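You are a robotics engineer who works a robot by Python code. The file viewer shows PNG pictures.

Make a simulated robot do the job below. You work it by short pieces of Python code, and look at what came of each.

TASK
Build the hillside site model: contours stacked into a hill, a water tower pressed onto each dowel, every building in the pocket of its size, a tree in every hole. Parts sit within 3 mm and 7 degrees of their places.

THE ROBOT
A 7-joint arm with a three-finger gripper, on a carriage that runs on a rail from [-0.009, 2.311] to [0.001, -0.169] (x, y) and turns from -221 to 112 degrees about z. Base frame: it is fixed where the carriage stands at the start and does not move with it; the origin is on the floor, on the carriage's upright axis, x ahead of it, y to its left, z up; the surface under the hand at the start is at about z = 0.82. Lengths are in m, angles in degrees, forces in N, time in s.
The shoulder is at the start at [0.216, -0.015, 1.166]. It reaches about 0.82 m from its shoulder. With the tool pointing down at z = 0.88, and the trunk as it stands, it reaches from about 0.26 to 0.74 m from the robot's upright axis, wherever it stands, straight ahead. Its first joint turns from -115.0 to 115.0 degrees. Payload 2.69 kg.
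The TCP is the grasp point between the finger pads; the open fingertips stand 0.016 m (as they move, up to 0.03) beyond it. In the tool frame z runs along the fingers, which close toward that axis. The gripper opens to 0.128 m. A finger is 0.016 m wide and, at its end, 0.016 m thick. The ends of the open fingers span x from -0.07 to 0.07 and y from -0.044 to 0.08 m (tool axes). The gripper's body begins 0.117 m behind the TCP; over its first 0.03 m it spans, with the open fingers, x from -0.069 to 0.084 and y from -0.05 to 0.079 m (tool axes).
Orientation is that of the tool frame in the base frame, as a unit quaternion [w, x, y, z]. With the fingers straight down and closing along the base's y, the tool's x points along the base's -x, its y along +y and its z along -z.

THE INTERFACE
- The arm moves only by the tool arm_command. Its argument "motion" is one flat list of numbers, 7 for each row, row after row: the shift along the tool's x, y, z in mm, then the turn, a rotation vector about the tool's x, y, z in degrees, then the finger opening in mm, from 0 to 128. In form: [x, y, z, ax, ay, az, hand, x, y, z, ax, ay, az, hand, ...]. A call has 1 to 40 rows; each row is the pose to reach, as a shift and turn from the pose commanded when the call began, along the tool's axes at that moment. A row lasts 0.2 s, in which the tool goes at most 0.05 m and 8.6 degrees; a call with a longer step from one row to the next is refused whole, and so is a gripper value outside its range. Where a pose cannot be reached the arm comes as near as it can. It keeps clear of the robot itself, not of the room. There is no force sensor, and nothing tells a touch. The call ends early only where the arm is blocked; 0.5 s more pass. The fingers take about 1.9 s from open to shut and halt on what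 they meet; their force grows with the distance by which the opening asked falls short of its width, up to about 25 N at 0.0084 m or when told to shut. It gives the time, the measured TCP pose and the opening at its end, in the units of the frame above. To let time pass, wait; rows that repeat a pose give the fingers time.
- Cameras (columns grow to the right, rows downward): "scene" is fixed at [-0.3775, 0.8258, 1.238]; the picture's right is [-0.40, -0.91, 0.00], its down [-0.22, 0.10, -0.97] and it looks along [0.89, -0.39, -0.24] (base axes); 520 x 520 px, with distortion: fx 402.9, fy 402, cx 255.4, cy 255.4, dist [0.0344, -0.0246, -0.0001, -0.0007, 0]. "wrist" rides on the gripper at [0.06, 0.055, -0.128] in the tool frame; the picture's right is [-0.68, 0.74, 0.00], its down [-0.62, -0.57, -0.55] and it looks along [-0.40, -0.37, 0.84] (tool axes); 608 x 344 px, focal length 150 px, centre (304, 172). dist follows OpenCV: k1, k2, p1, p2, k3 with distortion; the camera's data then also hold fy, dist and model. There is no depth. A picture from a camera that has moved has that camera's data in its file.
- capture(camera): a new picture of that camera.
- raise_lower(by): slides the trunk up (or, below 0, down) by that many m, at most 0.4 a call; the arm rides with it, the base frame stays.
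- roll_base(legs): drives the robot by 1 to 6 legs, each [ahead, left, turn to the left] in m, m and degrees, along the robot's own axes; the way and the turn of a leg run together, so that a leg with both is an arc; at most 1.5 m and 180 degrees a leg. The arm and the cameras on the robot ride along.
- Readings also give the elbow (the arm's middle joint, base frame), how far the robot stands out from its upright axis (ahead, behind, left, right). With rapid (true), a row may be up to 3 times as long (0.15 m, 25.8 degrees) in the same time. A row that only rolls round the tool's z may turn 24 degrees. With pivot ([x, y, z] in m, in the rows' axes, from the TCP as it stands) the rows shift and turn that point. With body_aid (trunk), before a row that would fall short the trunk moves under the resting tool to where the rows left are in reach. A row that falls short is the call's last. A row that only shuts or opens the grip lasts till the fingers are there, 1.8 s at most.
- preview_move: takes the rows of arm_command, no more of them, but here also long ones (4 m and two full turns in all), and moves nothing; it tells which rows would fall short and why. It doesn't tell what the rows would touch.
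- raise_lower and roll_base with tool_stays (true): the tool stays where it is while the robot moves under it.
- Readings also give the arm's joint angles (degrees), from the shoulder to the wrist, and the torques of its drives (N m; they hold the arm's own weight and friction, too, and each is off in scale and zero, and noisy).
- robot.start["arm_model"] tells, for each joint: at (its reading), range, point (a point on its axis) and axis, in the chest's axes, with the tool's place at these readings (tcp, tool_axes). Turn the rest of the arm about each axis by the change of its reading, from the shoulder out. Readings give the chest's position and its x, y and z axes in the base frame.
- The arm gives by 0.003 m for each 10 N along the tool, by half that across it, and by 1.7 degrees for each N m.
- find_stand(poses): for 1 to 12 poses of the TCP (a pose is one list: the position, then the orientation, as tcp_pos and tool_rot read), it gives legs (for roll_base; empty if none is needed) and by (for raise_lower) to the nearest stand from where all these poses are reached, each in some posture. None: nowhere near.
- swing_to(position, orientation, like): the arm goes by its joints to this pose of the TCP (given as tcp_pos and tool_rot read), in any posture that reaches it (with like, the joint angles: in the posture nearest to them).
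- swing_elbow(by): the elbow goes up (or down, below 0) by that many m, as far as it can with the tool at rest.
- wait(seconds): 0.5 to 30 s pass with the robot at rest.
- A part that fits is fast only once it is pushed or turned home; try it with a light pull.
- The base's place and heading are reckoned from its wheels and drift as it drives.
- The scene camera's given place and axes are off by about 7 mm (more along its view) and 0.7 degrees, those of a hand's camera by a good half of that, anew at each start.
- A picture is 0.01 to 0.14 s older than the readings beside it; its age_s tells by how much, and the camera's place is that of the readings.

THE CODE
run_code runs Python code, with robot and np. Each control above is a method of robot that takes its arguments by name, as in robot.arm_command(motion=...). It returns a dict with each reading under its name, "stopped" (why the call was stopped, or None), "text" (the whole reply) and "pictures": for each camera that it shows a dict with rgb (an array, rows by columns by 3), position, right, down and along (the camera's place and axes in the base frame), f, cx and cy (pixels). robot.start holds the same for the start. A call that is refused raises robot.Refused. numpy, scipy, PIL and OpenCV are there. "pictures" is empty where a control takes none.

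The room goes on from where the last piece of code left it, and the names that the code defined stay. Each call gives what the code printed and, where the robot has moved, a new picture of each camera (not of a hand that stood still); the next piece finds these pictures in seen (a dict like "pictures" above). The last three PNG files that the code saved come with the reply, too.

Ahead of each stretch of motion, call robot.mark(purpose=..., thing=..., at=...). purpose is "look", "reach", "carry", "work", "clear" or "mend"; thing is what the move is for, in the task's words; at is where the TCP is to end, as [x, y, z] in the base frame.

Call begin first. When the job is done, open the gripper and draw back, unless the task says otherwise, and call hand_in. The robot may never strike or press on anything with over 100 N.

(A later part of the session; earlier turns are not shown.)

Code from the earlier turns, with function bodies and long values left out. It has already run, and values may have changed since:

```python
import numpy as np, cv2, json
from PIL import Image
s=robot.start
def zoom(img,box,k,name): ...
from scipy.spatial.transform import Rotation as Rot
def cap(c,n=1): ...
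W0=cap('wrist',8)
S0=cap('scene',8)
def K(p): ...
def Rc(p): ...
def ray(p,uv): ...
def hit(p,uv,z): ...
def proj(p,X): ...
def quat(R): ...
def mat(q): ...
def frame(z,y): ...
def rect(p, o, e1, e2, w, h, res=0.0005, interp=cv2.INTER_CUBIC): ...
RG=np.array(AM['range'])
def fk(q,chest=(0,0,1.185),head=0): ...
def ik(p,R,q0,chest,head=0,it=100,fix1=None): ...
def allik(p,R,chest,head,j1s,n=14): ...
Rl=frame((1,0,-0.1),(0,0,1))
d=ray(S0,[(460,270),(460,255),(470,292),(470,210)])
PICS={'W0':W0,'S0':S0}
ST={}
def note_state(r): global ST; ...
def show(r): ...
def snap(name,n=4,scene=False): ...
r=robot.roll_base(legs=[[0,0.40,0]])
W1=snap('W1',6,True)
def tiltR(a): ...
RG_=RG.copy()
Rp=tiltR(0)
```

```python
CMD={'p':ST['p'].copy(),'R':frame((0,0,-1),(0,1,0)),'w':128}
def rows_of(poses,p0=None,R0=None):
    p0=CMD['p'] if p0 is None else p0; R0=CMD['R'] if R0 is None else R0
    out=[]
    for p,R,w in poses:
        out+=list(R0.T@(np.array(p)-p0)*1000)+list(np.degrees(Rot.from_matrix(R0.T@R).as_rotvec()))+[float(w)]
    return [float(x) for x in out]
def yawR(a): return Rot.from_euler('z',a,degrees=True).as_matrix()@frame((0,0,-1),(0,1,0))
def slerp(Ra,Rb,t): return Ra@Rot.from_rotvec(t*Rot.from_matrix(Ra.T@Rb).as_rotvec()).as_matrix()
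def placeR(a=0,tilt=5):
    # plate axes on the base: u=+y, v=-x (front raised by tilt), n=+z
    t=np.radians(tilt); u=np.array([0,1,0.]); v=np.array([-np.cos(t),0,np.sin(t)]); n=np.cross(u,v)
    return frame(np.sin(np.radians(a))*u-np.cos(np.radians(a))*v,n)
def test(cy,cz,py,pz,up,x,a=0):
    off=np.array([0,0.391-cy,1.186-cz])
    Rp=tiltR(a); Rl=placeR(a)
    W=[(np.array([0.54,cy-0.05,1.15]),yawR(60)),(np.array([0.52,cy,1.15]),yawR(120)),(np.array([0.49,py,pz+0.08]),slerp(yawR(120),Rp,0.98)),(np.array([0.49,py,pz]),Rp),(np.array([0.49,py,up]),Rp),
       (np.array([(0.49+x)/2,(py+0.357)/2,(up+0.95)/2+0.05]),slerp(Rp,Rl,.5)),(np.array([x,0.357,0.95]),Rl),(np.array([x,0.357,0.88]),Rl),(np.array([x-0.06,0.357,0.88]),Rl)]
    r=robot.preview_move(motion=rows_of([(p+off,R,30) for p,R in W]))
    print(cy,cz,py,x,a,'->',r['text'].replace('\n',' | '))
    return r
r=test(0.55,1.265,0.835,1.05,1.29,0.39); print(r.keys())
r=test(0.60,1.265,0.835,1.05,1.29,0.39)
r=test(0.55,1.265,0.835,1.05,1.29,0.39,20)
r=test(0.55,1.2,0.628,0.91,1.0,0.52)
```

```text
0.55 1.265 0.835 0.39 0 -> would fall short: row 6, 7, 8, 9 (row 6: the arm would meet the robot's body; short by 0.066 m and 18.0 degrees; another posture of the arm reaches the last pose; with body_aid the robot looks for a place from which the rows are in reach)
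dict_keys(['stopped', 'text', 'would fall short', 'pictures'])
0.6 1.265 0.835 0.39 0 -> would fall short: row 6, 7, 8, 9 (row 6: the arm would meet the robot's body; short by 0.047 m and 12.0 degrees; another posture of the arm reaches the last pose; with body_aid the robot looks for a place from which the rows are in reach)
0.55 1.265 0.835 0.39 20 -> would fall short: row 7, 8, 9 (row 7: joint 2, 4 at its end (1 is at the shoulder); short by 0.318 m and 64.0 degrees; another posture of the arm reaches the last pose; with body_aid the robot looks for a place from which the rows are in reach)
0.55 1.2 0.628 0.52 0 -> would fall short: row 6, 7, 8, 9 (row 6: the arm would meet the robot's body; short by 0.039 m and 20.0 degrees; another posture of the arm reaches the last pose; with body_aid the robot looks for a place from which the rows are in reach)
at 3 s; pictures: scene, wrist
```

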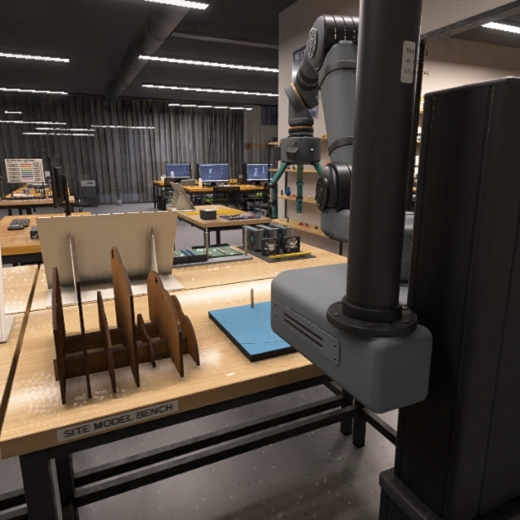

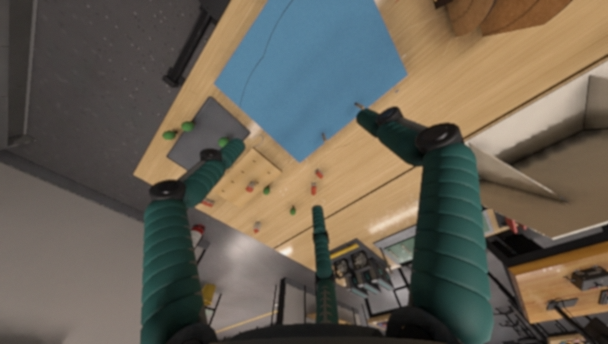

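```python
qa=np.array([0,-41,20,68,-37,113,-170.]); qb=np.array([15,100,100,95,40,92,-134.])
for t in np.linspace(0,1,9):
    p,R,pts,_=fk(qa+(qb-qa)*t,(0,0.6,1.265)); print(round(t,2),p.round(2),'z',R[:,2].round(2),'y',R[:,1].round(2),'w5',pts[5].round(2),'tip',(p+0.23*R[:,2]).round(2))
def RR(roll,yaw): # from the pick pose: roll about base x (bottom toward -y), then yaw about base z
    return Rot.from_euler('z',yaw,degrees=True).as_matrix()@Rot.from_euler('x',-roll,degrees=True).as_matrix()@tiltR(0)
print(RR(85,90).round(2),placeR().round(2))
def test(cy,cz,py,pz,up,x,mid):
    off=np.array([0,0.391-cy,1.186-cz])
    Rp=tiltR(0); Rl=placeR(0)
    W=[(np.array([0.54,cy-0.05,1.15]),yawR(60)),(np.array([0.52,cy,1.15]),yawR(120)),(np.array([0.49,py,pz+0.08]),slerp(yawR(120),Rp,0.98)),(np.array([0.49,py,pz]),Rp),(np.array([0.49,py,up]),Rp)]
    W+=[(np.array(m[:3]),RR(*m[3:])) for m in mid]
    W+=[(np.array([x,0.357,0.93]),Rl),(np.array([x,0.357,0.88]),Rl),(np.array([x-0.06,0.357,0.88]),Rl)]
    r=robot.preview_move(motion=rows_of([(p+off,R,30) for p,R in W]))
    print(cy,cz,py,x,len(W),'->',r['text'].replace('\n',' | '))
    return r
mid=[(0.50,0.65,1.27,30,0),(0.50,0.42,1.15,60,15),(0.47,0.28,1.02,80,45),(0.42,0.29,0.96,85,75)]
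for cy in (0.55,0.6,0.65):
    test(cy,1.265,0.835,1.05,1.29,0.39,mid)
```

```text
0.0 [0.49 0.84 1.29] z [-0.01 -0.   -1.  ] y [-0.11 -0.99  0.  ] w5 [0.49 0.84 1.57] tip [0.49 0.84 1.06]
0.12 [0.53 0.76 1.21] z [-0.24  0.06 -0.97] y [-0.48 -0.87  0.07] w5 [0.6  0.74 1.48] tip [0.47 0.78 0.99]
0.25 [0.54 0.68 1.15] z [-0.39  0.27 -0.88] y [-0.79 -0.59  0.17] w5 [0.65 0.6  1.4 ] tip [0.45 0.74 0.95]
0.38 [0.54 0.61 1.1 ] z [-0.36  0.56 -0.75] y [-0.93 -0.21  0.3 ] w5 [0.64 0.45 1.31] tip [0.46 0.73 0.93]
0.5 [0.53 0.54 1.05] z [-0.15  0.8  -0.59] y [-0.87  0.18  0.46] w5 [0.57 0.32 1.22] tip [0.49 0.72 0.92]
0.62 [0.5  0.48 1.02] z [ 0.21  0.88 -0.42] y [-0.62  0.46  0.64] w5 [0.44 0.23 1.13] tip [0.55 0.68 0.92]
0.75 [0.47 0.42 0.98] z [ 0.6   0.75 -0.28] y [-0.28  0.52  0.81] w5 [0.3  0.21 1.06] tip [0.61 0.59 0.92]
0.88 [0.43 0.37 0.95] z [ 0.89  0.43 -0.18] y [0.01 0.36 0.93] w5 [0.18 0.25 1.  ] tip [0.63 0.47 0.91]
1.0 [0.38 0.33 0.91] z [ 0.99  0.   -0.12] y [0.12 0.05 0.99] w5 [0.11 0.33 0.95] tip [0.61 0.33 0.89]
[[ 0.    0.09  1.  ]
 [ 1.   -0.   -0.  ]
 [ 0.    1.   -0.09]] [[ 0.    0.09  1.  ]
 [ 1.   -0.    0.  ]
 [ 0.    1.   -0.09]]
0.55 1.265 0.835 0.39 12 -> would fall short: row 6, 7, 8 (row 6: joint 6 at its end (1 is at the shoulder); short by 0.089 m and 170.0 degrees; another posture of the arm reaches the last pose; with body_aid the robot looks for a place from which the rows are in reach)
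0.6 1.265 0.835 0.39 12 -> would fall short: row 6, 7, 8, 9, 10, 11, 12 (row 6: joint 6 at its end (1 is at the shoulder); short by 0.079 m and 153.0 degrees; another posture of the arm reaches the last pose; with body_aid the robot looks for a place from which the rows are in reach)
0.65 1.265 0.835 0.39 12 -> would fall short: row 6, 7, 8 (row 6: joint 7 at its end (1 is at the shoulder); short by 0.009 m and 15.0 degrees; another posture of the arm reaches the last pose; with body_aid the robot looks for a place from which the rows are in reach)
at 3 s; pictures: scene, wrist
```

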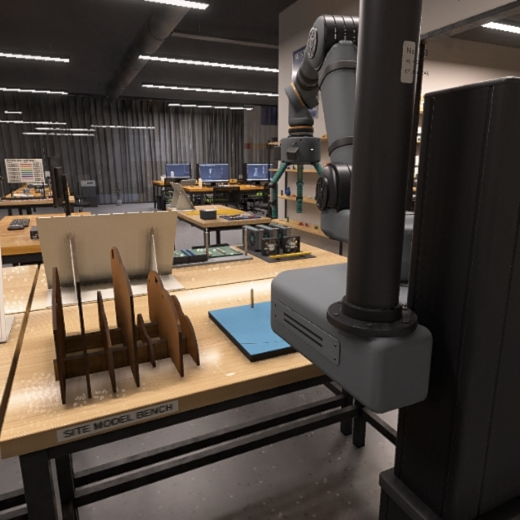

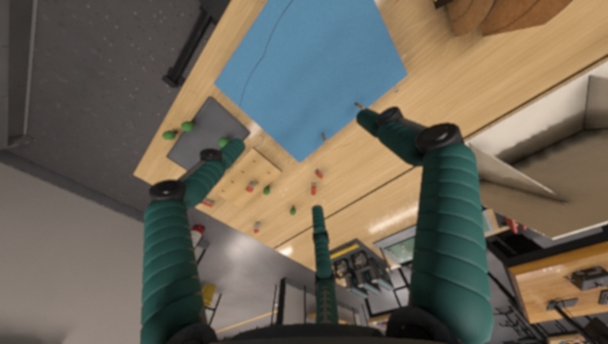

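```python
def test(cy,cz,py,pz,up,x,mid,verbose=True):
    off=np.array([0,0.391-cy,1.186-cz])
    Rp=tiltR(0); Rl=placeR(0)
    W=[(np.array([0.54,(cy+py)/2,1.15]),yawR(90)),(np.array([0.49,py,pz+0.08]),yawR(178)),(np.array([0.49,py,pz]),Rp),(np.array([0.49,py,up]),Rp)]
    W+=[(np.array(m[:3]),RR(*m[3:])) for m in mid]
    W+=[(np.array([x,0.357,0.92]),Rl),(np.array([x,0.357,0.88]),Rl),(np.array([x-0.05,0.357,0.88]),Rl)]
    r=robot.preview_move(motion=rows_of([(p+off,R,30) for p,R in W]))
    print(cy,cz,py,x,len(W),'->',r['text'].replace('\n',' | ')[:150])
    return r
mid=[(0.50,0.62,1.28,0,-60),(0.47,0.40,1.20,5,-140),(0.43,0.30,1.10,35,-200),(0.41,0.32,1.00,70,-245)]
for cz in (1.26,1.32,1.37):
  for cy in (0.5,0.55,0.6,0.65):
    test(cy,cz,0.835,1.05,1.28,0.39,mid)
```

```text
0.5 1.26 0.835 0.39 11 -> every row is in reach
0.55 1.26 0.835 0.39 11 -> every row is in reach
0.6 1.26 0.835 0.39 11 -> every row is in reach
0.65 1.26 0.835 0.39 11 -> every row is in reach
0.5 1.32 0.835 0.39 11 -> every row is in reach
0.55 1.32 0.835 0.39 11 -> every row is in reach
0.6 1.32 0.835 0.39 11 -> every row is in reach
0.65 1.32 0.835 0.39 11 -> every row is in reach
0.5 1.37 0.835 0.39 11 -> would fall short: row 11 (row 11: the arm would meet the robot's body; short by 0.014 m and 0.0 degrees; another posture of the arm reaches the last p
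0.55 1.37 0.835 0.39 11 -> would fall short: row 3, 4 (row 3: the arm would meet the robot's body; short by 0.001 m and 4.0 degrees; another posture of the arm reaches the last 
0.6 1.37 0.835 0.39 11 -> every row is in reach
0.65 1.37 0.835 0.39 11 -> every row is in reach
at 3 s; pictures: scene, wrist
```

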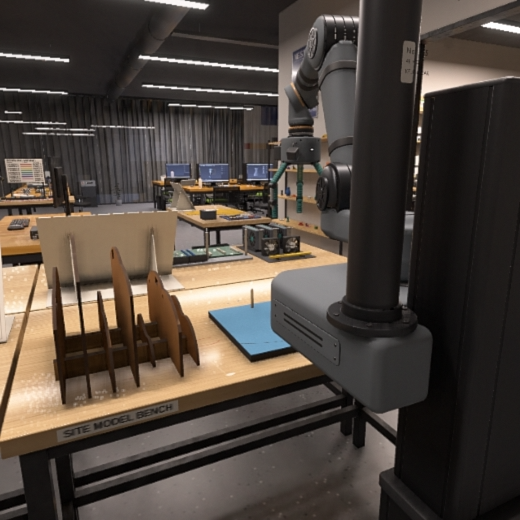

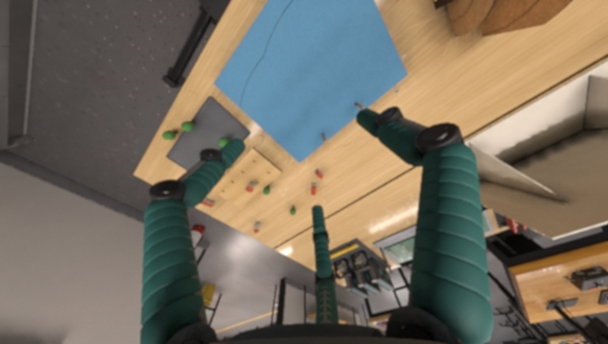

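```python
for cz in (1.26,1.31,1.36):
  for cy in (0.39,0.43,0.46):
    test(cy,cz,0.835,1.05,1.28,0.39,mid)
print()
mids=[(0.50,0.52,1.05,0,-60),(0.50,0.40,1.03,5,-140),(0.52,0.33,1.0,35,-200),(0.53,0.34,0.96,70,-245)]
for cz in (1.15,1.22,1.3):
  for cy in (0.43,0.5,0.55):
    test(cy,cz,0.628,0.91,1.02,0.52,mids)
    test(cy,cz,0.711,0.88,1.02,0.54,mids)
```

```text
0.39 1.26 0.835 0.39 11 -> would fall short: row 4, 5, 9, 10, 11 (row 4: joint 7 at its end (1 is at the shoulder); short by 0.045 m and 0.0 degrees; another posture of the arm 
0.43 1.26 0.835 0.39 11 -> would fall short: row 9, 10, 11 (row 9: joint 2 at its end (1 is at the shoulder); short by 0.012 m and 4.0 degrees; another posture of the arm reache
0.46 1.26 0.835 0.39 11 -> would fall short: row 11 (row 11: the arm would meet the robot's body; short by 0.047 m and 0.0 degrees; another posture of the arm reaches the last p
0.39 1.31 0.835 0.39 11 -> would fall short: row 3, 4, 9, 10, 11 (row 3: joint 4, 7 at its end (1 is at the shoulder); short by 0.002 m and 5.0 degrees; the last pose is in reac
0.43 1.31 0.835 0.39 11 -> would fall short: row 9, 10, 11 (row 9: joint 2 at its end (1 is at the shoulder); short by 0.014 m and 5.0 degrees; another posture of the arm reache
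0.46 1.31 0.835 0.39 11 -> would fall short: row 10, 11 (row 10: the arm would meet the robot's body; short by 0.035 m and 0.0 degrees; another posture of the arm reaches the la
0.39 1.36 0.835 0.39 11 -> would fall short: row 3, 4, 9, 10, 11 (row 3: joint 4, 7 at its end (1 is at the shoulder); short by 0.003 m and 8.0 degrees; the last pose is in reac
0.43 1.36 0.835 0.39 11 -> would fall short: row 3, 9, 10, 11 (row 3: joint 4, 7 at its end (1 is at the shoulder); short by 0.002 m and 3.0 degrees; the last pose is in reach w
0.46 1.36 0.835 0.39 11 -> would fall short: row 9, 10, 11 (row 9: the arm would meet the robot's body; short by 0.008 m and 3.0 degrees; another posture of the arm reaches the 

0.43 1.15 0.628 0.52 11 -> every row is in reach
0.43 1.15 0.711 0.54 11 -> every row is in reach
0.5 1.15 0.628 0.52 11 -> every row is in reach
0.5 1.15 0.711 0.54 11 -> every row is in reach
0.55 1.15 0.628 0.52 11 -> every row is in reach
0.55 1.15 0.711 0.54 11 -> every row is in reach
0.43 1.22 0.628 0.52 11 -> every row is in reach
0.43 1.22 0.711 0.54 11 -> would fall short: row 3, 4 (row 3: the arm would meet the robot's body; short by 0.001 m and 4.0 degrees; another posture of the arm reaches the last 
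0.5 1.22 0.628 0.52 11 -> every row is in reach
0.5 1.22 0.711 0.54 11 -> every row is in reach
0.55 1.22 0.628 0.52 11 -> every row is in reach
0.55 1.22 0.711 0.54 11 -> every row is in reach
0.43 1.3 0.628 0.52 11 -> would fall short: row 11 (row 11: the arm would meet the robot's body; short by 0.015 m and 0.0 degrees; another posture of the arm reaches the last p
0.43 1.3 0.711 0.54 11 -> would fall short: row 4, 5, 6, 7, 8, 9, 10, 11 (row 4: the arm would meet the robot's body; short by 0.135 m and 0.0 degrees; another posture of the a
0.5 1.3 0.628 0.52 11 -> every row is in reach
0.5 1.3 0.711 0.54 11 -> every row is in reach
0.55 1.3 0.628 0.52 11 -> every row is in reach
0.55 1.3 0.711 0.54 11 -> every row is in reach
at 3 s; pictures: scene, wrist
```

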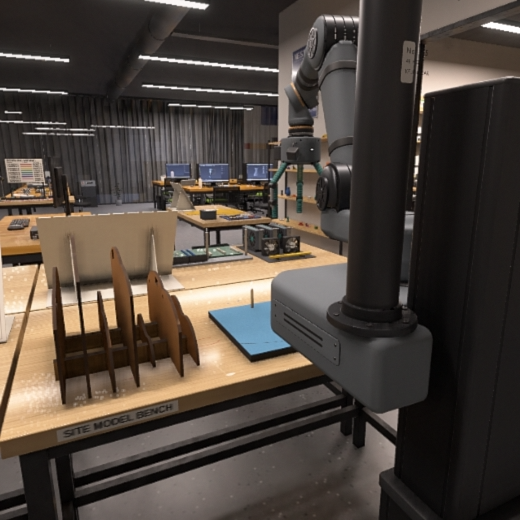

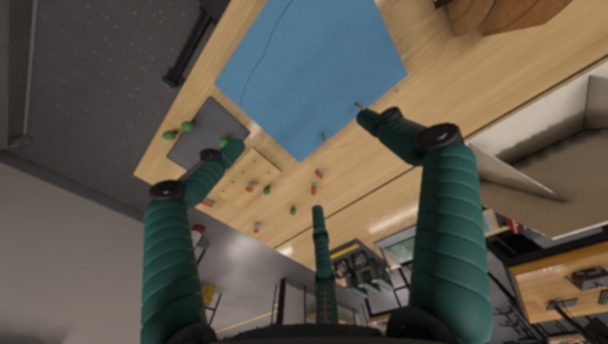

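```python
from scipy.ndimage import gaussian_filter1d
def plan(W,v=0.035,om=7.0,blend=0.7,ease=2.0,start=None):
    # W: list of (p,R,w[,speed]); returns list of poses, one per row
    P=[(CMD['p'],CMD['R'],CMD['w'])] if start is None else [start]
    T=[0.]
    for w in W:
        p,R=np.array(w[0],float),w[1]; ww=P[-1][2] if w[2] is None else w[2]; vv=w[3] if len(w)>3 else v
        d=np.linalg.norm(p-P[-1][0]); a=np.degrees(Rot.from_matrix(P[-1][1].T@R).magnitude())
        T.append(T[-1]+max(d/vv,a/om,1e-3)); P.append((p,R,ww))
    T=np.array(T); N=max(int(T[-1]*20),20); ts=np.linspace(0,T[-1],N+1)
    X=np.zeros((N+1,8)); qprev=None
    for i,t in enumerate(ts):
        k=min(np.searchsorted(T,t,side='right')-1,len(T)-2); f=(t-T[k])/(T[k+1]-T[k])
        q=Rot.from_matrix(slerp(P[k][1],P[k+1][1],f)).as_quat()
        if qprev is not None and q@qprev<0: q=-q
        qprev=q; X[i]=np.r_[P[k][0]*(1-f)+P[k+1][0]*f,q,P[k][2]*(1-f)+P[k+1][2]*f]
    if blend>0 and len(W)>1:
        sg=blend/(ts[1]-ts[0]); m=min(int(4*sg)+1,N)
        Xp=np.r_[2*X[0]-X[m:0:-1],X,2*X[-1]-X[-2:-m-2:-1]]
        X=gaussian_filter1d(Xp,sg,axis=0,mode='nearest')[m:-m]
    e=min(ease,T[-1]); n=max(int(np.ceil(T[-1]+e)),1)
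    tt=np.linspace(0,n,400); ee=max(min(e,n/2),1e-6); vel=np.minimum(1,np.minimum(tt/ee,(n-tt)/ee))+1e-9; cs=np.cumsum(vel); cs=(cs-cs[0])/(cs[-1]-cs[0])
    sr=np.interp(np.arange(1,n+1),tt,cs)*T[-1]
    out=[]
    for t in sr:
        x=np.array([np.interp(t,ts,X[:,j]) for j in range(8)])
        out.append((x[:3],Rot.from_quat(x[3:7]).as_matrix(),float(np.clip(x[7],0,128))))
    out[-1]=(P[-1][0],P[-1][1],P[-1][2])
    return out
def preview(poses):
    k=max(1,int(np.ceil(len(poses)/40))); ps=poses[::-1][::k][::-1]
    return robot.preview_move(motion=rows_of(ps))['text']
LOG=[]
def run(poses,check=True):
    if check:
        t=preview(poses)
        if 'every row' not in t: print('NOT RUN:',t); return None
    nc=int(np.ceil(len(poses)/40)); sz=int(np.ceil(len(poses)/nc))
    for i in range(0,len(poses),sz):
        ch=poses[i:i+sz]
        r=robot.arm_command(motion=rows_of(ch)); note_state(r)
        CMD.update(p=np.array(ch[-1][0]),R=ch[-1][1],w=ch[-1][2])
        if r['stopped']: print('STOPPED',r['text']); break
    show(r); err()
    LOG.append((CMD['p'].copy(),CMD['R'].copy(),ST['p'].copy(),ST['R'].copy()))
    return r
def err(): print('  meas-cmd mm',((ST['p']-CMD['p'])*1000).round(1),'deg',np.degrees(Rot.from_matrix(ST['R']@CMD['R'].T).as_rotvec()).round(2))
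def go(W,**k): return run(plan(W,**k))
robot.mark(purpose='reach',thing='largest contour',at=[0.543,0.44,1.197])
r=robot.roll_base(legs=[[0,0.153,0]]); show(r)
r=robot.raise_lower(by=0.08); show(r)
V1=snap('V1',6,True)
for n in ('W1','V1'):
    p=PICS[n]; print(p['R'].T@(p['position']-p['tcp']), Rc(p)@p['R'])
zoom(V1['rgb'],(150,0,608,260),3,'a.png')
```

```text
t 4.3 stop None tcp [0.5414 0.4407 1.117 ] rot [0.0, -0.002, 1.0, -0.001] w 0.128 
  q [  5.6   9.6  15.4  97.  -22.7  80.  -38. ] tq [ -1.25   0.18 -12.9   -6.21  -0.2    0.     0.04] chest [-0.0025  0.5447  1.1862] xyh [-0.0033, 0.5432, -0.0]
t 5.8 stop None tcp [0.5416 0.4421 1.1973] rot [0.0, -0.001, 1.0, -0.001] w 0.128 
  q [  5.7   9.4  15.4  97.1 -22.7  79.9 -37.8] tq [ -1.02  -0.39 -12.87  -6.88  -0.17   0.12  -0.06] chest [-0.0021  0.5441  1.2665] xyh [-0.0033, 0.5436, -0.0]
[ 0.06    0.0544 -0.1271] [[-0.6756  0.7373 -0.0009]
 [-0.6163 -0.5654 -0.5482]
 [-0.4047 -0.3698  0.8363]]
[ 0.0593  0.0541 -0.1272] [[-0.676   0.7369 -0.0027]
 [-0.6162 -0.5672 -0.5464]
 [-0.4042 -0.3676  0.8375]]
at 6 s; pictures: scene, wrist, a.png
```

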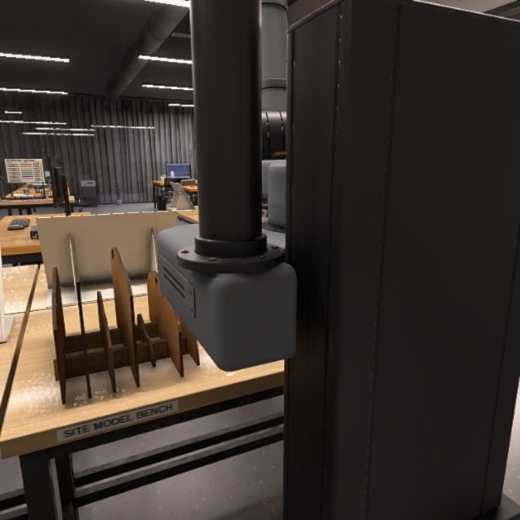

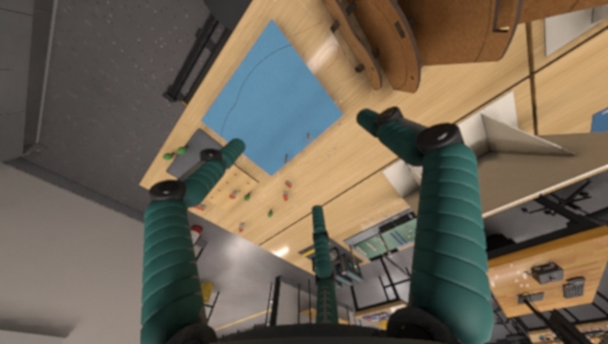

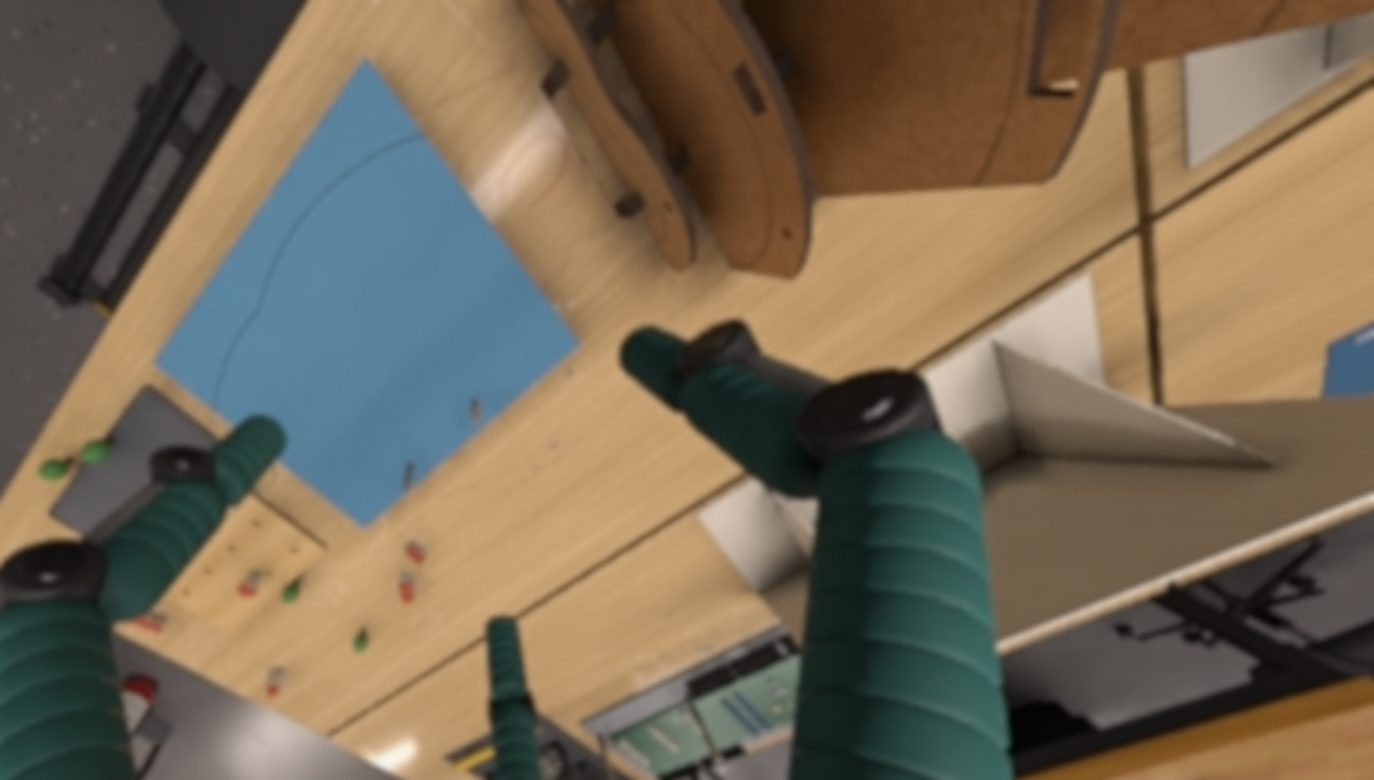

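```python
CMD.update(p=np.array([0.5415,0.4415,1.1972]),R=mat([0,-0.001,1,-0.001]),w=128)
robot.mark(purpose='look',thing='dowels',at=[0.635,0.38,0.935])
go([([0.635,0.38,0.935],yawR(45),40)],v=0.04)
V2=snap('V2',6)
zoom(V2['rgb'],(100,0,608,260),3,'a.png')
```

```text
t 8.4 stop None tcp [0.6354 0.3806 0.9345] rot [0.001, -0.383, 0.924, 0.001] w 0.0393 
  q [ 14.1   2.6  61.5  79.4 -11.6  45.6 -73.7] tq [ -1.    -0.62 -19.65  -5.5   -0.15   0.12  -0.07] chest [-0.0024  0.5441  1.2665] xyh [-0.0033, 0.5436, -0.0]
  meas-cmd mm [ 0.4  0.6 -0.5] deg [ 0.15 -0.06  0.03]
at 8 s; pictures: scene, wrist, a.png
```

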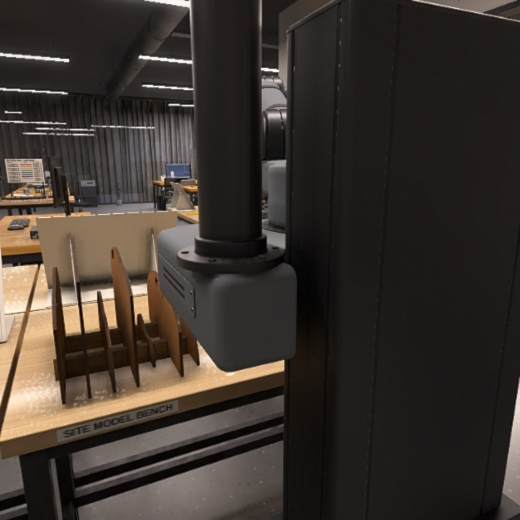

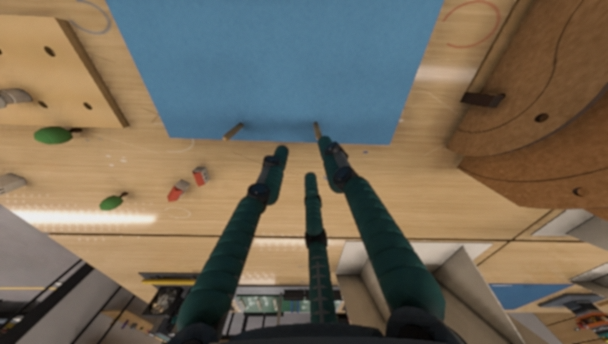

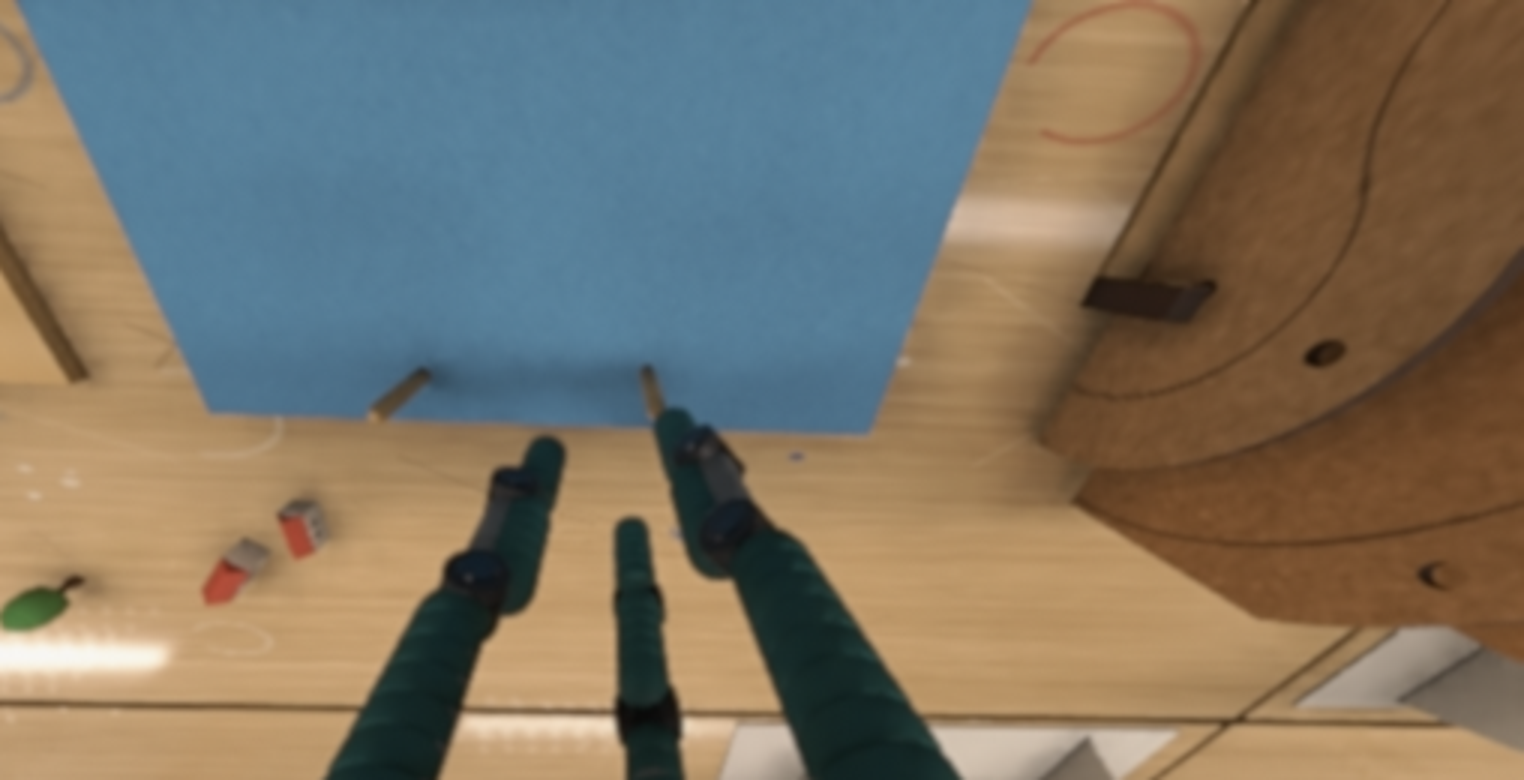

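```python
def rx(a): return Rot.from_euler('x',a,degrees=True).as_matrix()
def ry(a): return Rot.from_euler('y',a,degrees=True).as_matrix()
def rz(a): return Rot.from_euler('z',a,degrees=True).as_matrix()
robot.mark(purpose='look',thing='dowels',at=[0.526,0.40,0.935])
go([([0.58,0.39,0.945],rx(-10)@yawR(85),34),([0.526,0.40,0.935],rx(-18)@yawR(125),30)])
V3=snap('V3',6)
zoom(V3['rgb'],(50,0,558,300),3,'a.png')
```

```text
t 11.5 stop None tcp [0.5274 0.4001 0.9339] rot [0.138, 0.877, -0.455, 0.074] w 0.0304 
  q [ 13.1  -8.8  49.6 120.7 -71.9  22.6 -70.3] tq [ -0.95  -0.11 -15.93  -1.71  -0.19   0.32  -0.09] chest [-0.0023  0.5444  1.2665] xyh [-0.0033, 0.5436, -0.0]
  meas-cmd mm [ 1.4  0.1 -1.1] deg [-0.01 -0.19  0.19]
at 11 s; pictures: scene, wrist, a.png
```

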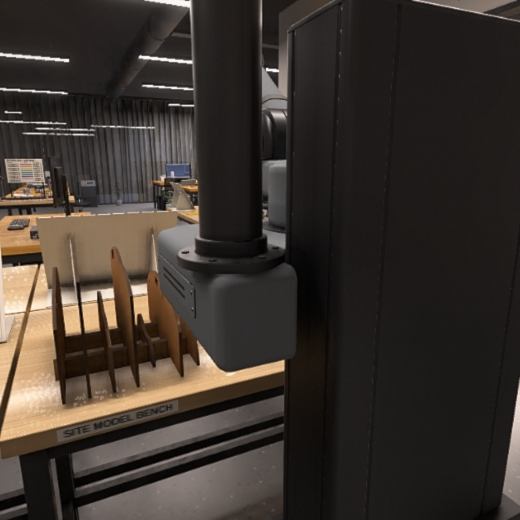

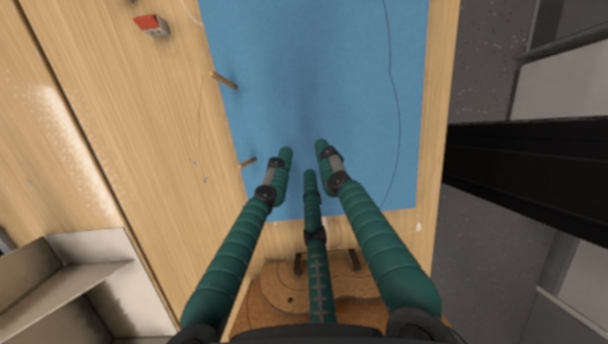

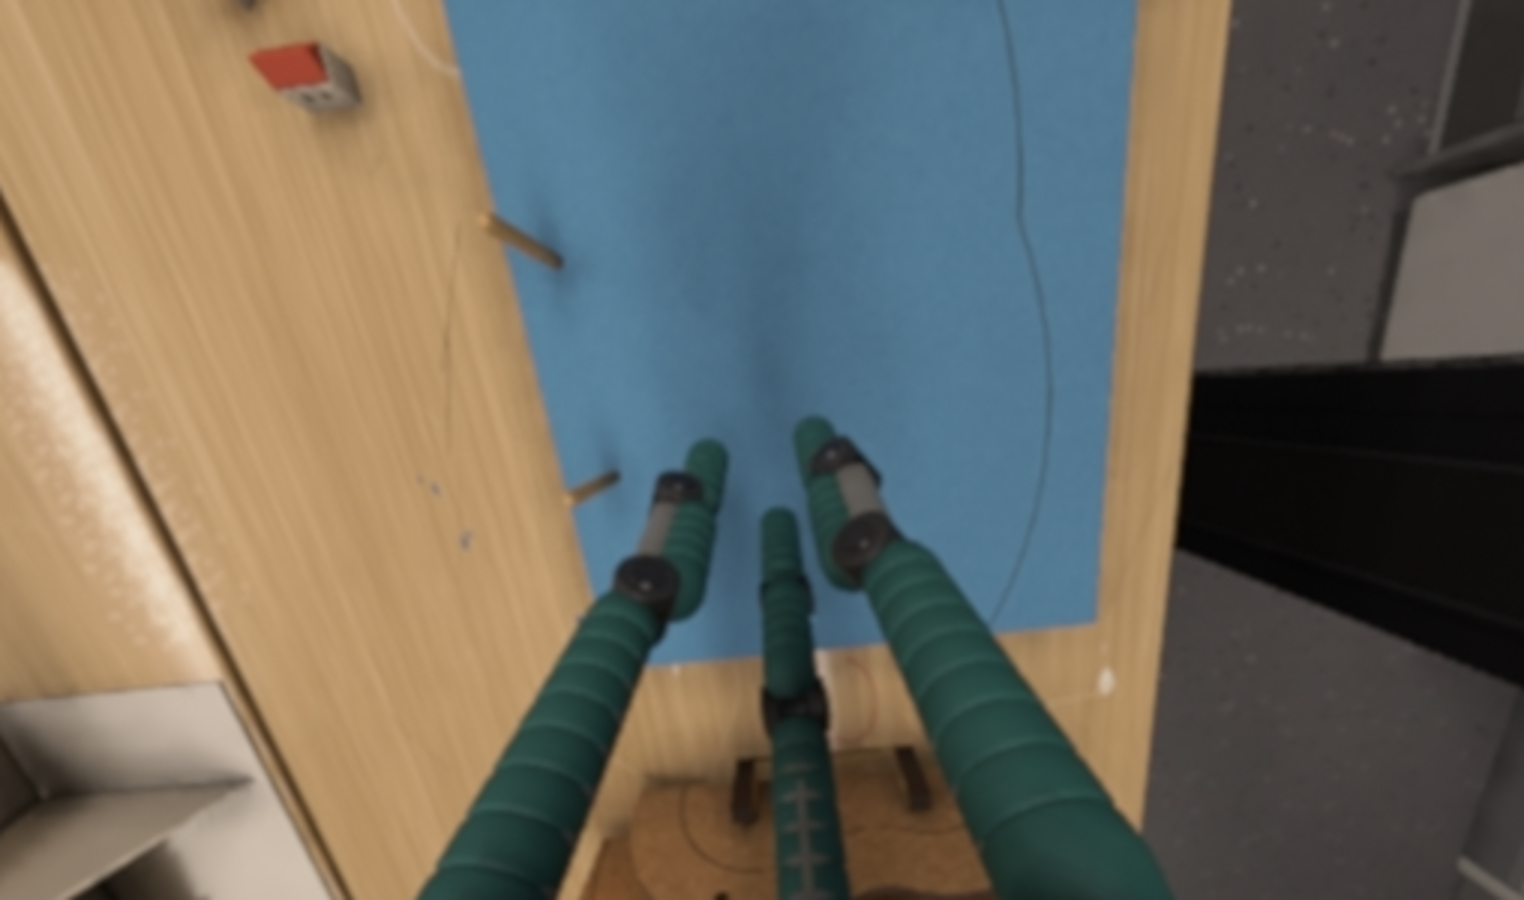

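```python
from scipy.optimize import least_squares
from scipy.ndimage import map_coordinates
PICS['W0'].update(tcp=np.array(s['tcp_pos']),R=mat(s['tool_rot']))
def ortho(M):
    u,_,vt=np.linalg.svd(M); return u@vt
names=['W0','W1','V1','V2','V3']
for n in names:
    p=PICS[n]; print(n,p['R'].T@(p['position']-p['tcp']),p['f'])
# nominal mount
CT=np.mean([PICS[n]['R'].T@(PICS[n]['position']-PICS[n]['tcp']) for n in names],0); CR=ortho(np.mean([Rc(PICS[n])@PICS[n]['R'] for n in names],0))
print(CT,CR)
def toolpose(p):
    R2=ortho(Rc(p).T@CR); R=ortho(R2*0.6+p['R']*0.4)
    return 0.5*(p['tcp']+p['position']-R2@CT),R
HE=np.zeros(9) # dt(3, tool axes) dr(3) dcx dcy df
def camof(p,he=None,dv=None):
    he=HE if he is None else he
    t,R=toolpose(p)
    if dv is None: dv=p.get('dv')
    if dv is not None:
        t=t+dv[:3]; R=Rot.from_rotvec(dv[3:]).as_matrix()@R
    C=Rot.from_rotvec(he[3:6]).as_matrix()@CR@R.T
    return dict(rgb=p['rgb'],position=t+R@(CT+he[:3]),right=C[0],down=C[1],along=C[2],f=150.4+he[8],cx=303.5+he[6],cy=171.5+he[7],t=t,R=R)
def pj(c,X):
    x=(np.array(X,float).reshape(-1,3)-c['position'])@Rc(c).T
    z=np.where(x[:,2]>1e-3,x[:,2],1e-3)
    return np.c_[x[:,0]/z*c['f']+c['cx'],x[:,1]/z*c['f']+c['cy']]
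def samp(img,uv,order=1):
    uv=np.array(uv); 
    if img.ndim==2: return map_coordinates(img.astype(float),[uv[...,1],uv[...,0]],order=order,mode='nearest')
    return np.stack([map_coordinates(img[...,k].astype(float),[uv[...,1],uv[...,0]],order=order,mode='nearest') for k in range(3)],-1)
def corners(B):
    cx,cy,a,dx,dy,z=B; c,sn=np.cos(a),np.sin(a)
    return np.array([[cx+c*i*dx/2-sn*j*dy/2,cy+sn*i*dx/2+c*j*dy/2,z] for i,j in((1,1),(-1,1),(-1,-1),(1,-1))])
def isblue(c): return (c[...,2]>c[...,1]+12)&(c[...,2]>c[...,0]+35)
def base_edges(c,B,rng_=7):
    C=corners(B); ctr=pj(c,C.mean(0))[0]; obs=[]; ss=np.arange(-rng_,rng_+.01,0.25)
    for k in range(4):
        A,Bb=C[k],C[(k+1)%4]; inw=C.mean(0)-(A+Bb)/2; inw/=np.linalg.norm(inw)
        for f in np.linspace(0.03,0.97,50):
            X=A+(Bb-A)*f
            if (X-c['position'])@c['along']<0.03: continue
            u,u2,u3=pj(c,[X,X+(Bb-A)*0.01,X+inw*0.005])
            if not(6<u[0]<602 and 6<u[1]<338): continue
            t=u2-u; t/=np.linalg.norm(t); nn=np.array([-t[1],t[0]]); nn*=-np.sign(nn@(u3-u))
            col=samp(c['rgb'],u+ss[:,None]*nn); b=col[:,2]-col[:,0]
            g=-np.gradient(b); i=int(np.argmax(g))
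            if i<11 or i>len(ss)-12: continue
            ci,co=col[i-11],col[i+11]
            if not isblue(ci): continue
            if not (co[0]>co[2]+25 and co[0]>110 or co.max()<60 and abs(co[0]-co[1])<10): continue
            bb=b[i-11:i+12]; w=(bb-bb[-1])/(bb[0]-bb[-1]); e=ss[i-11]+np.trapezoid(w,dx=0.25)
            obs.append((k,*(u+e*nn)))
    return np.array(obs)
B=np.array([0.495,0.345,0.02,0.28,0.34,0.832])
for n in names:
    c=camof(PICS[n]); print(n,pj(c,corners(B)).round(0).tolist())
for n,uv in (('V1',[(150+366/3,58/3),(150+155/3,360/3),(150+365/3,526/3),(150+579/3,342/3)]),('V2',[(100+208/3,412/3),(100+870/3,433/3)]),('V3',[(50+1097/3,622/3)])):
    print(n,hit(camof(PICS[n]),np.array(uv)-0.33,0.832))
```

```text
W0 [ 0.0597  0.0542 -0.127 ] 150.4
W1 [ 0.06    0.0544 -0.1271] 150.4
V1 [ 0.0593  0.0541 -0.1272] 150.4
V2 [ 0.0601  0.0547 -0.1273] 150.4
V3 [ 0.0584  0.0549 -0.1283] 150.4
[ 0.0595  0.0544 -0.1274] [[-0.6761  0.7368 -0.0007]
 [-0.6158 -0.5656 -0.5485]
 [-0.4046 -0.3704  0.8361]]
W0 [[707.0, -184.0], [898.0, -973.0], [360.0, -134.0], [431.0, 50.0]]
W1 [[405.0, 68.0], [328.0, -93.0], [215.0, 84.0], [298.0, 159.0]]
V1 [[341.0, 110.0], [271.0, 18.0], [203.0, 120.0], [271.0, 173.0]]
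V2 [[390.0, 136.0], [560.0, -347.0], [-70.0, -394.0], [172.0, 131.0]]
V3 [[259.0, 220.0], [412.0, 205.0], [426.0, -54.0], [203.0, -3.0]]
V1 [[0.3535 0.5128 0.832 ]
 [0.3544 0.1715 0.832 ]
 [0.6467 0.1731 0.832 ]
 [0.6437 0.5151 0.832 ]]
V2 [[0.6488 0.1682 0.832 ]
 [0.6456 0.5223 0.832 ]]
V3 [0.3461 0.5172 0.832 ]
at 11 s; pictures: none, as the robot has not moved
```

```python
def line_res(c,A,Bb,uv):
    # signed pixel distance of points from the image of the 3D line A-B
    a=Rc(c)@(A-c['position']); b=Rc(c)@(Bb-c['position']); l=np.cross(a,b); l/=np.hypot(l[0],l[1])
    return l[0]*(uv[:,0]-c['cx'])+l[1]*(uv[:,1]-c['cy'])+l[2]*c['f']
OBS={}; PTS=[]   # PTS: (view, name, uv, sigma)
LM={}; LINES=[]  # LINES: (view, landmark, uv array) vertical lines through landmark
DRIFT={'W0','W1'}
def solve(names,verbose=True,fixhe=False):
    global HE,B
    lm=list(LM); n0=15+3*len(lm)
    def unpack(x):
        return x[:9],x[9:15],{k:x[15+3*i:18+3*i] for i,k in enumerate(lm)},{n:x[n0+6*i:n0+6*i+6] for i,n in enumerate(names)}
    HE0=HE.copy()
    def res(x):
        he,Bx,L,dv=unpack(x); C=corners(Bx)
        out=[(he-HE0)/1e-6] if fixhe else [he/np.array([.004]*3+[.007]*3+[.5,.5,.3])]
        cams={n:camof(PICS[n],he,dv[n]) for n in names}
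        for n in names:
            sg=np.array([.003,.003,.0005,.0015,.0015,.005]) if n in DRIFT else np.array([.0004]*3+[.0013]*3)
            out.append(dv[n]/sg); o=OBS.get(n)
            if o is None or len(o)==0: continue
            for k in range(4):
                m=o[:,0]==k
                if m.sum()>2:
                    r=line_res(cams[n],C[k],C[(k+1)%4],o[m,1:])/0.3
                    out.append(np.sign(r)*np.sqrt(2*(np.sqrt(1+r*r)-1))*np.sqrt(4/m.sum()))
        for n,k,uv,sg in PTS:
            if n in cams: out.append((pj(cams[n],L[k])[0]-uv)/sg)
        for n,k,uv in LINES:
            if n in cams: out.append(line_res(cams[n],L[k],L[k]-[0,0,.05],uv)/0.25*np.sqrt(2/len(uv)))
        for k in lm: out.append((L[k]-LM[k])/0.05)
        return np.concatenate(out)
    x0=np.r_[HE,B,np.concatenate([LM[k] for k in lm]) if lm else [],np.concatenate([PICS[n].get('dv',np.zeros(6)) for n in names])]
    sc=np.r_[[1e-3]*6,1,1,1,[1e-3]*(len(x0)-9)]
    r=least_squares(res,x0,x_scale=sc,max_nfev=30)
    he,Bx,L,dv=unpack(r.x); HE=he.copy(); B=Bx.copy()
    for k in lm: LM[k]=L[k].copy()
    for n in names: PICS[n]['dv']=dv[n].copy()
    sd=np.sqrt(np.diag(np.linalg.inv(r.jac.T@r.jac)))
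    if verbose:
        print('cost',2*r.cost,'\nHE mm',HE[:3]*1e3,'deg',np.degrees(HE[3:6]),HE[6:],'\n sd',sd[:3]*1e3,np.degrees(sd[3:6]),sd[6:9]); print('B',B,'sd',sd[9:15]*1e3)
        for i,k in enumerate(lm): print(k,LM[k],'sd',sd[15+3*i:18+3*i]*1e3)
        for n in names: print(n,(dv[n][:3]*1e3).round(2),np.degrees(dv[n][3:]).round(2),len(OBS.get(n,[])))
B=np.array([0.498,0.344,0.005,0.295,0.345,0.832])
for it in range(3):
    for n in names: OBS[n]=base_edges(camof(PICS[n]),B,8 if it==0 else 5)
    solve(names,it==2)
for n in names:
    c=camof(PICS[n]); C=corners(B); o=OBS[n]
    print(n,[(k,int((o[:,0]==k).sum()),line_res(c,C[k],C[(k+1)%4],o[o[:,0]==k,1:]).mean().round(2),line_res(c,C[k],C[(k+1)%4],o[o[:,0]==k,1:]).std().round(2)) for k in range(4) if (o[:,0]==k).sum()>2])
def crops(lst,name,k=12,h=22):
    ims=[]
    for img,(u,v),marks in lst:
        u=int(round(u)); v=int(round(v))
        M=np.array([[k,0,-(u-h)*k],[0,k,-(v-h)*k]],float)
        im=cv2.warpAffine(img,M,(2*h*k,2*h*k),flags=cv2.INTER_CUBIC)
        for m in marks: cv2.circle(im,(int(round((m[0]-u+h)*k)),int(round((m[1]-v+h)*k))),2,(255,0,0),-1)
        cv2.putText(im,f'{u-h},{v-h}',(3,14),0,0.5,(255,255,0),1); ims.append(im)
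    while len(ims)%3 and len(ims)>3: ims.append(ims[0]*0)
    Image.fromarray(np.vstack([np.hstack(ims[i:i+3]) for i in range(0,len(ims),3)])).save(name)
crops([(V2['rgb'],(233,131),[]),(V2['rgb'],(317,131),[]),(V3['rgb'],(224,80),[]),(V3['rgb'],(247,162),[]),(W1['rgb'],(324,137),[]),(W1['rgb'],(359,106),[])],'a.png',k=10)
```

```text
cost 15.223930228893966 
HE mm [ 3.5092 -1.4528 -0.4089] deg [-0.0093 -0.448  -0.2528] [ 0.397  -0.1171 -0.0527] 
 sd [0.9319 1.2941 3.5787] [0.1316 0.1617 0.2279] [0.3501 0.382  0.2865]
B [0.4988 0.3445 0.0058 0.2899 0.3408 0.8399] sd [0.6846 0.8084 4.1166 0.9318 1.1114 3.6622]
W0 [0.97 1.48 0.03] [ 0.01 -0.01  0.09] 33
W1 [-0.11  0.02  0.07] [0.   0.   0.09] 145
V1 [-0.01 -0.02 -0.01] [-0.01  0.01  0.01] 185
V2 [ 0.01 -0.05 -0.24] [-0.   -0.01  0.02] 92
V3 [-0.01  0.04  0.18] [-0.01  0.01 -0.05] 109
W0 [(2, 17, np.float64(0.02), np.float64(0.2)), (3, 16, np.float64(-0.01), np.float64(0.07))]
W1 [(0, 25, np.float64(-0.02), np.float64(0.09)), (1, 27, np.float64(0.01), np.float64(0.06)), (2, 50, np.float64(-0.05), np.float64(0.11)), (3, 43, np.float64(0.01), np.float64(0.09))]
V1 [(0, 50, np.float64(-0.03), np.float64(0.13)), (1, 50, np.float64(0.04), np.float64(0.07)), (2, 40, np.float64(-0.05), np.float64(0.11)), (3, 45, np.float64(0.06), np.float64(0.1))]
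V2 [(0, 27, np.float64(0.03), np.float64(0.15)), (2, 24, np.float64(0.03), np.float64(0.07)), (3, 41, np.float64(-0.0), np.float64(0.16))]
V3 [(0, 29, np.float64(-0.02), np.float64(0.13)), (1, 42, np.float64(-0.03), np.float64(0.19)), (3, 38, np.float64(-0.05), np.float64(0.15))]
at 11 s; pictures: a.png
```

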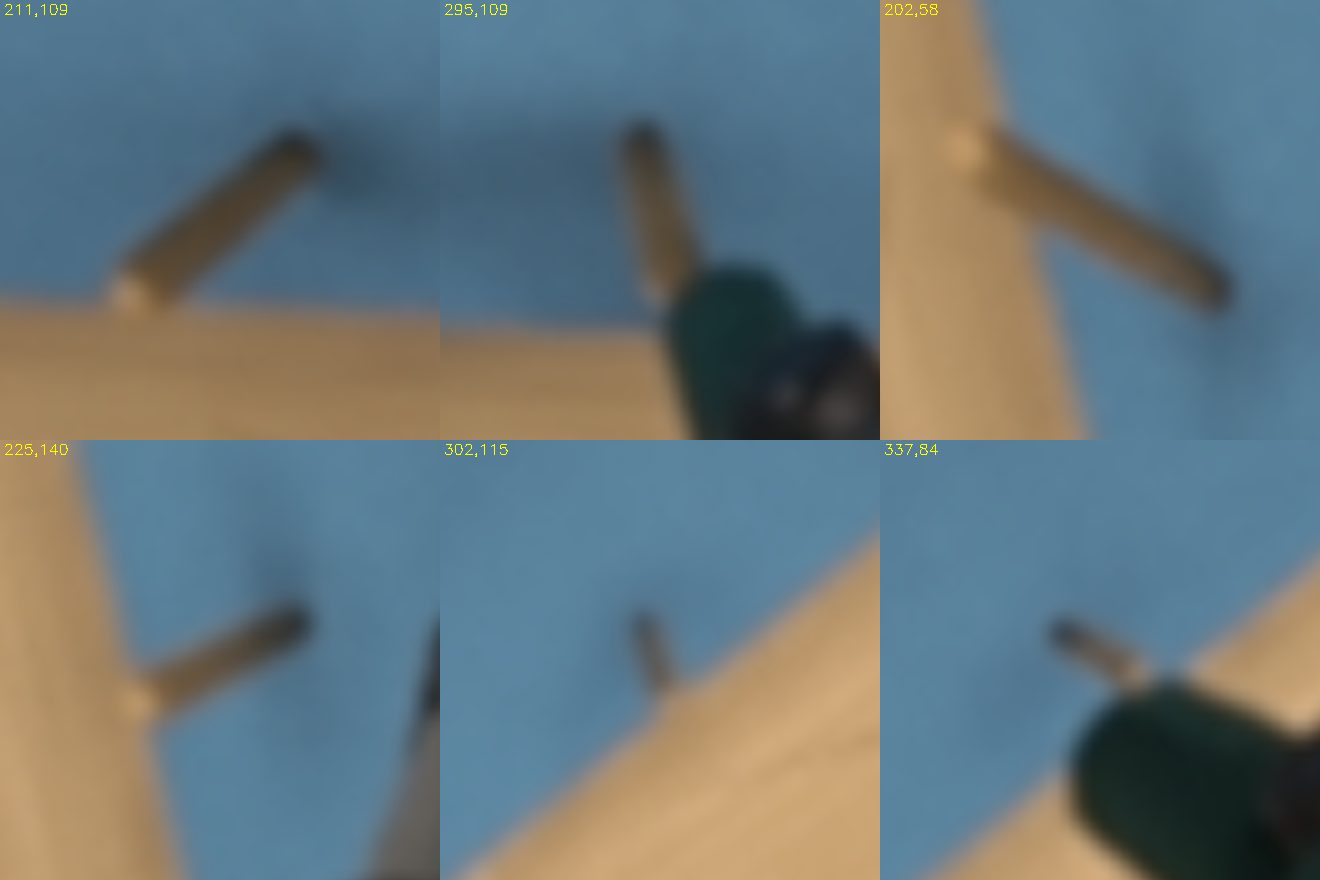

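```python
PTS+= [('V2','dR',np.array([223.8,138.2]),0.5),('V2','dL',np.array([317.6,137.8]),1.0),('V3','dR',np.array([210.3,72.7]),0.5),('V3','dL',np.array([239.0,166.3]),0.5)]
LM.update(dR=np.array([0.615,0.292,0.895]),dL=np.array([0.615,0.398,0.895]))
solve(names,False)
def dowel_line(c,X,z0,z1,hw=5):
    out=[]; ss=np.arange(-hw,hw+.01,0.25)
    for z in np.linspace(z0,z1,10):
        u,u2=pj(c,[[X[0],X[1],z],[X[0],X[1],z+.002]]); t=u2-u; t/=np.linalg.norm(t); nn=np.array([-t[1],t[0]])
        if not(6<u[0]<602 and 6<u[1]<338): continue
        col=samp(c['rgb'],u+ss[:,None]*nn)
        if not(col[0,2]>col[0,0]+22 and col[-1,2]>col[-1,0]+22 and col[0,2]>col[0,1]+10 and col[-1,2]>col[-1,1]+10): continue
        b=col[:,2]-1.6*col[:,0]*0.35-0.44*col[:,0]; bg=np.linspace(b[0],b[-1],len(b)); w=np.clip(bg-b,0,None)
        if w.max()<15: continue
        w=np.clip(w-0.2*w.max(),0,None); out.append(u+nn*(w@ss)/w.sum())
    return np.array(out)
def add_dowel_lines(ns):
    global LINES
    LINES[:]=[l for l in LINES if l[0] not in ns]
    for n in ns:
        for k in ('dR','dL'):
            o=dowel_line(camof(PICS[n]),LM[k],B[5]+0.008,B[5]+0.04)
            if len(o)>=2: LINES.append((n,k,o))
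add_dowel_lines(['W1','V1','V2','V3']); print([(l[0],l[1],len(l[2])) for l in LINES])
solve(names)
for n,k,uv in LINES: print(n,k,line_res(camof(PICS[n]),LM[k],LM[k]-[0,0,.05],uv).round(2))
print(corners(B))
c1=camof(V1); c2=camof(V2); c3=camof(V3)
def tri(obs):
    A=np.zeros((3,3)); b=np.zeros(3)
    for c,uv in obs:
        d=ray(c,[uv])[0]; d/=np.linalg.norm(d); M=np.eye(3)-np.outer(d,d); A+=M; b+=M@c['position']
    X=np.linalg.solve(A,b); return X,[(pj(c,X)[0]-uv).round(2) for c,uv in obs]
print('tree hole p7',tri([(c2,(100+1324/3-.33,353/3-.33)),(c3,(290.5,299.5)),(c1,(150+667/3-.33,206/3-.33))]))
print('tree hole p6',tri([(c2,(100+1438/3-.33,575/3-.33)),(c1,(150+787/3-.33,234/3-.33))]))
Image.fromarray(np.vstack([rect(c,(0.30,0.617,1.0),(1,0,0),(0,0,-1),0.42,0.19,0.0005) for c in (c2,c3,c1)])).save('a.png')
```

```text
[('W1', 'dR', 10), ('W1', 'dL', 10), ('V1', 'dR', 7), ('V1', 'dL', 10), ('V2', 'dR', 10), ('V2', 'dL', 10), ('V3', 'dR', 10), ('V3', 'dL', 10)]
cost 23.80669196747993 
HE mm [ 3.1976 -0.1848  0.5986] deg [ 0.0456 -0.2674 -0.1749] [ 0.2196 -0.0934 -0.0769] 
 sd [0.7882 1.1664 3.4436] [0.1175 0.1366 0.2248] [0.3194 0.3707 0.2825]
B [0.4983 0.3445 0.0066 0.2901 0.341  0.8388] sd [0.6635 0.8003 4.1146 0.9185 1.1104 3.5172]
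dR [0.6186 0.2885 0.8979] sd [1.0426 0.985  3.8631]
dL [0.6141 0.3954 0.8944] sd [0.9592 0.7523 3.8441]
W0 [1.16 1.62 0.04] [ 0.01 -0.01  0.1 ] 33
W1 [-0.2   0.11  0.17] [-0.    0.01  0.16] 145
V1 [-0.06 -0.03 -0.08] [0.   0.02 0.03] 185
V2 [ 0.1  -0.04 -0.42] [-0.02 -0.01  0.03] 92
V3 [-0.06  0.04  0.36] [ 0.01  0.01 -0.09] 109
W1 dR [-0.08 -0.07 -0.05 -0.07 -0.1  -0.12 -0.13 -0.14 -0.17 -0.21]
W1 dL [-0.08 -0.06 -0.05 -0.05 -0.03 -0.    0.03  0.07  0.1   0.14]
V1 dR [ 0.12  0.06 -0.01 -0.03 -0.08 -0.13 -0.19]
V1 dL [ 0.06  0.05  0.03  0.03  0.01  0.01  0.   -0.03 -0.06 -0.11]
V2 dR [ 0.29  0.23  0.13  0.07  0.03 -0.02 -0.02 -0.   -0.06 -0.11]
V2 dL [-0.05 -0.05 -0.03  0.01  0.03  0.03  0.04  0.04  0.04  0.  ]
V3 dR [0.23 0.14 0.06 0.04 0.08 0.12 0.14 0.15 0.12 0.02]
V3 dL [0.02 0.01 0.02 0.01 0.02 0.03 0.05 0.04 0.03 0.  ]
[[0.6422 0.5159 0.8388]
 [0.3521 0.514  0.8388]
 [0.3544 0.1731 0.8388]
 [0.6445 0.175  0.8388]]
tree hole p7 (array([0.5799, 0.6204, 0.9033]), [array([-0.06, -0.18]), array([-0.63,  0.21]), array([-0.17, -0.36])])
tree hole p6 (array([0.6429, 0.6635, 0.945 ]), [array([-0.41,  0.64]), array([-0.13, -0.31])])
at 11 s; pictures: a.png
```

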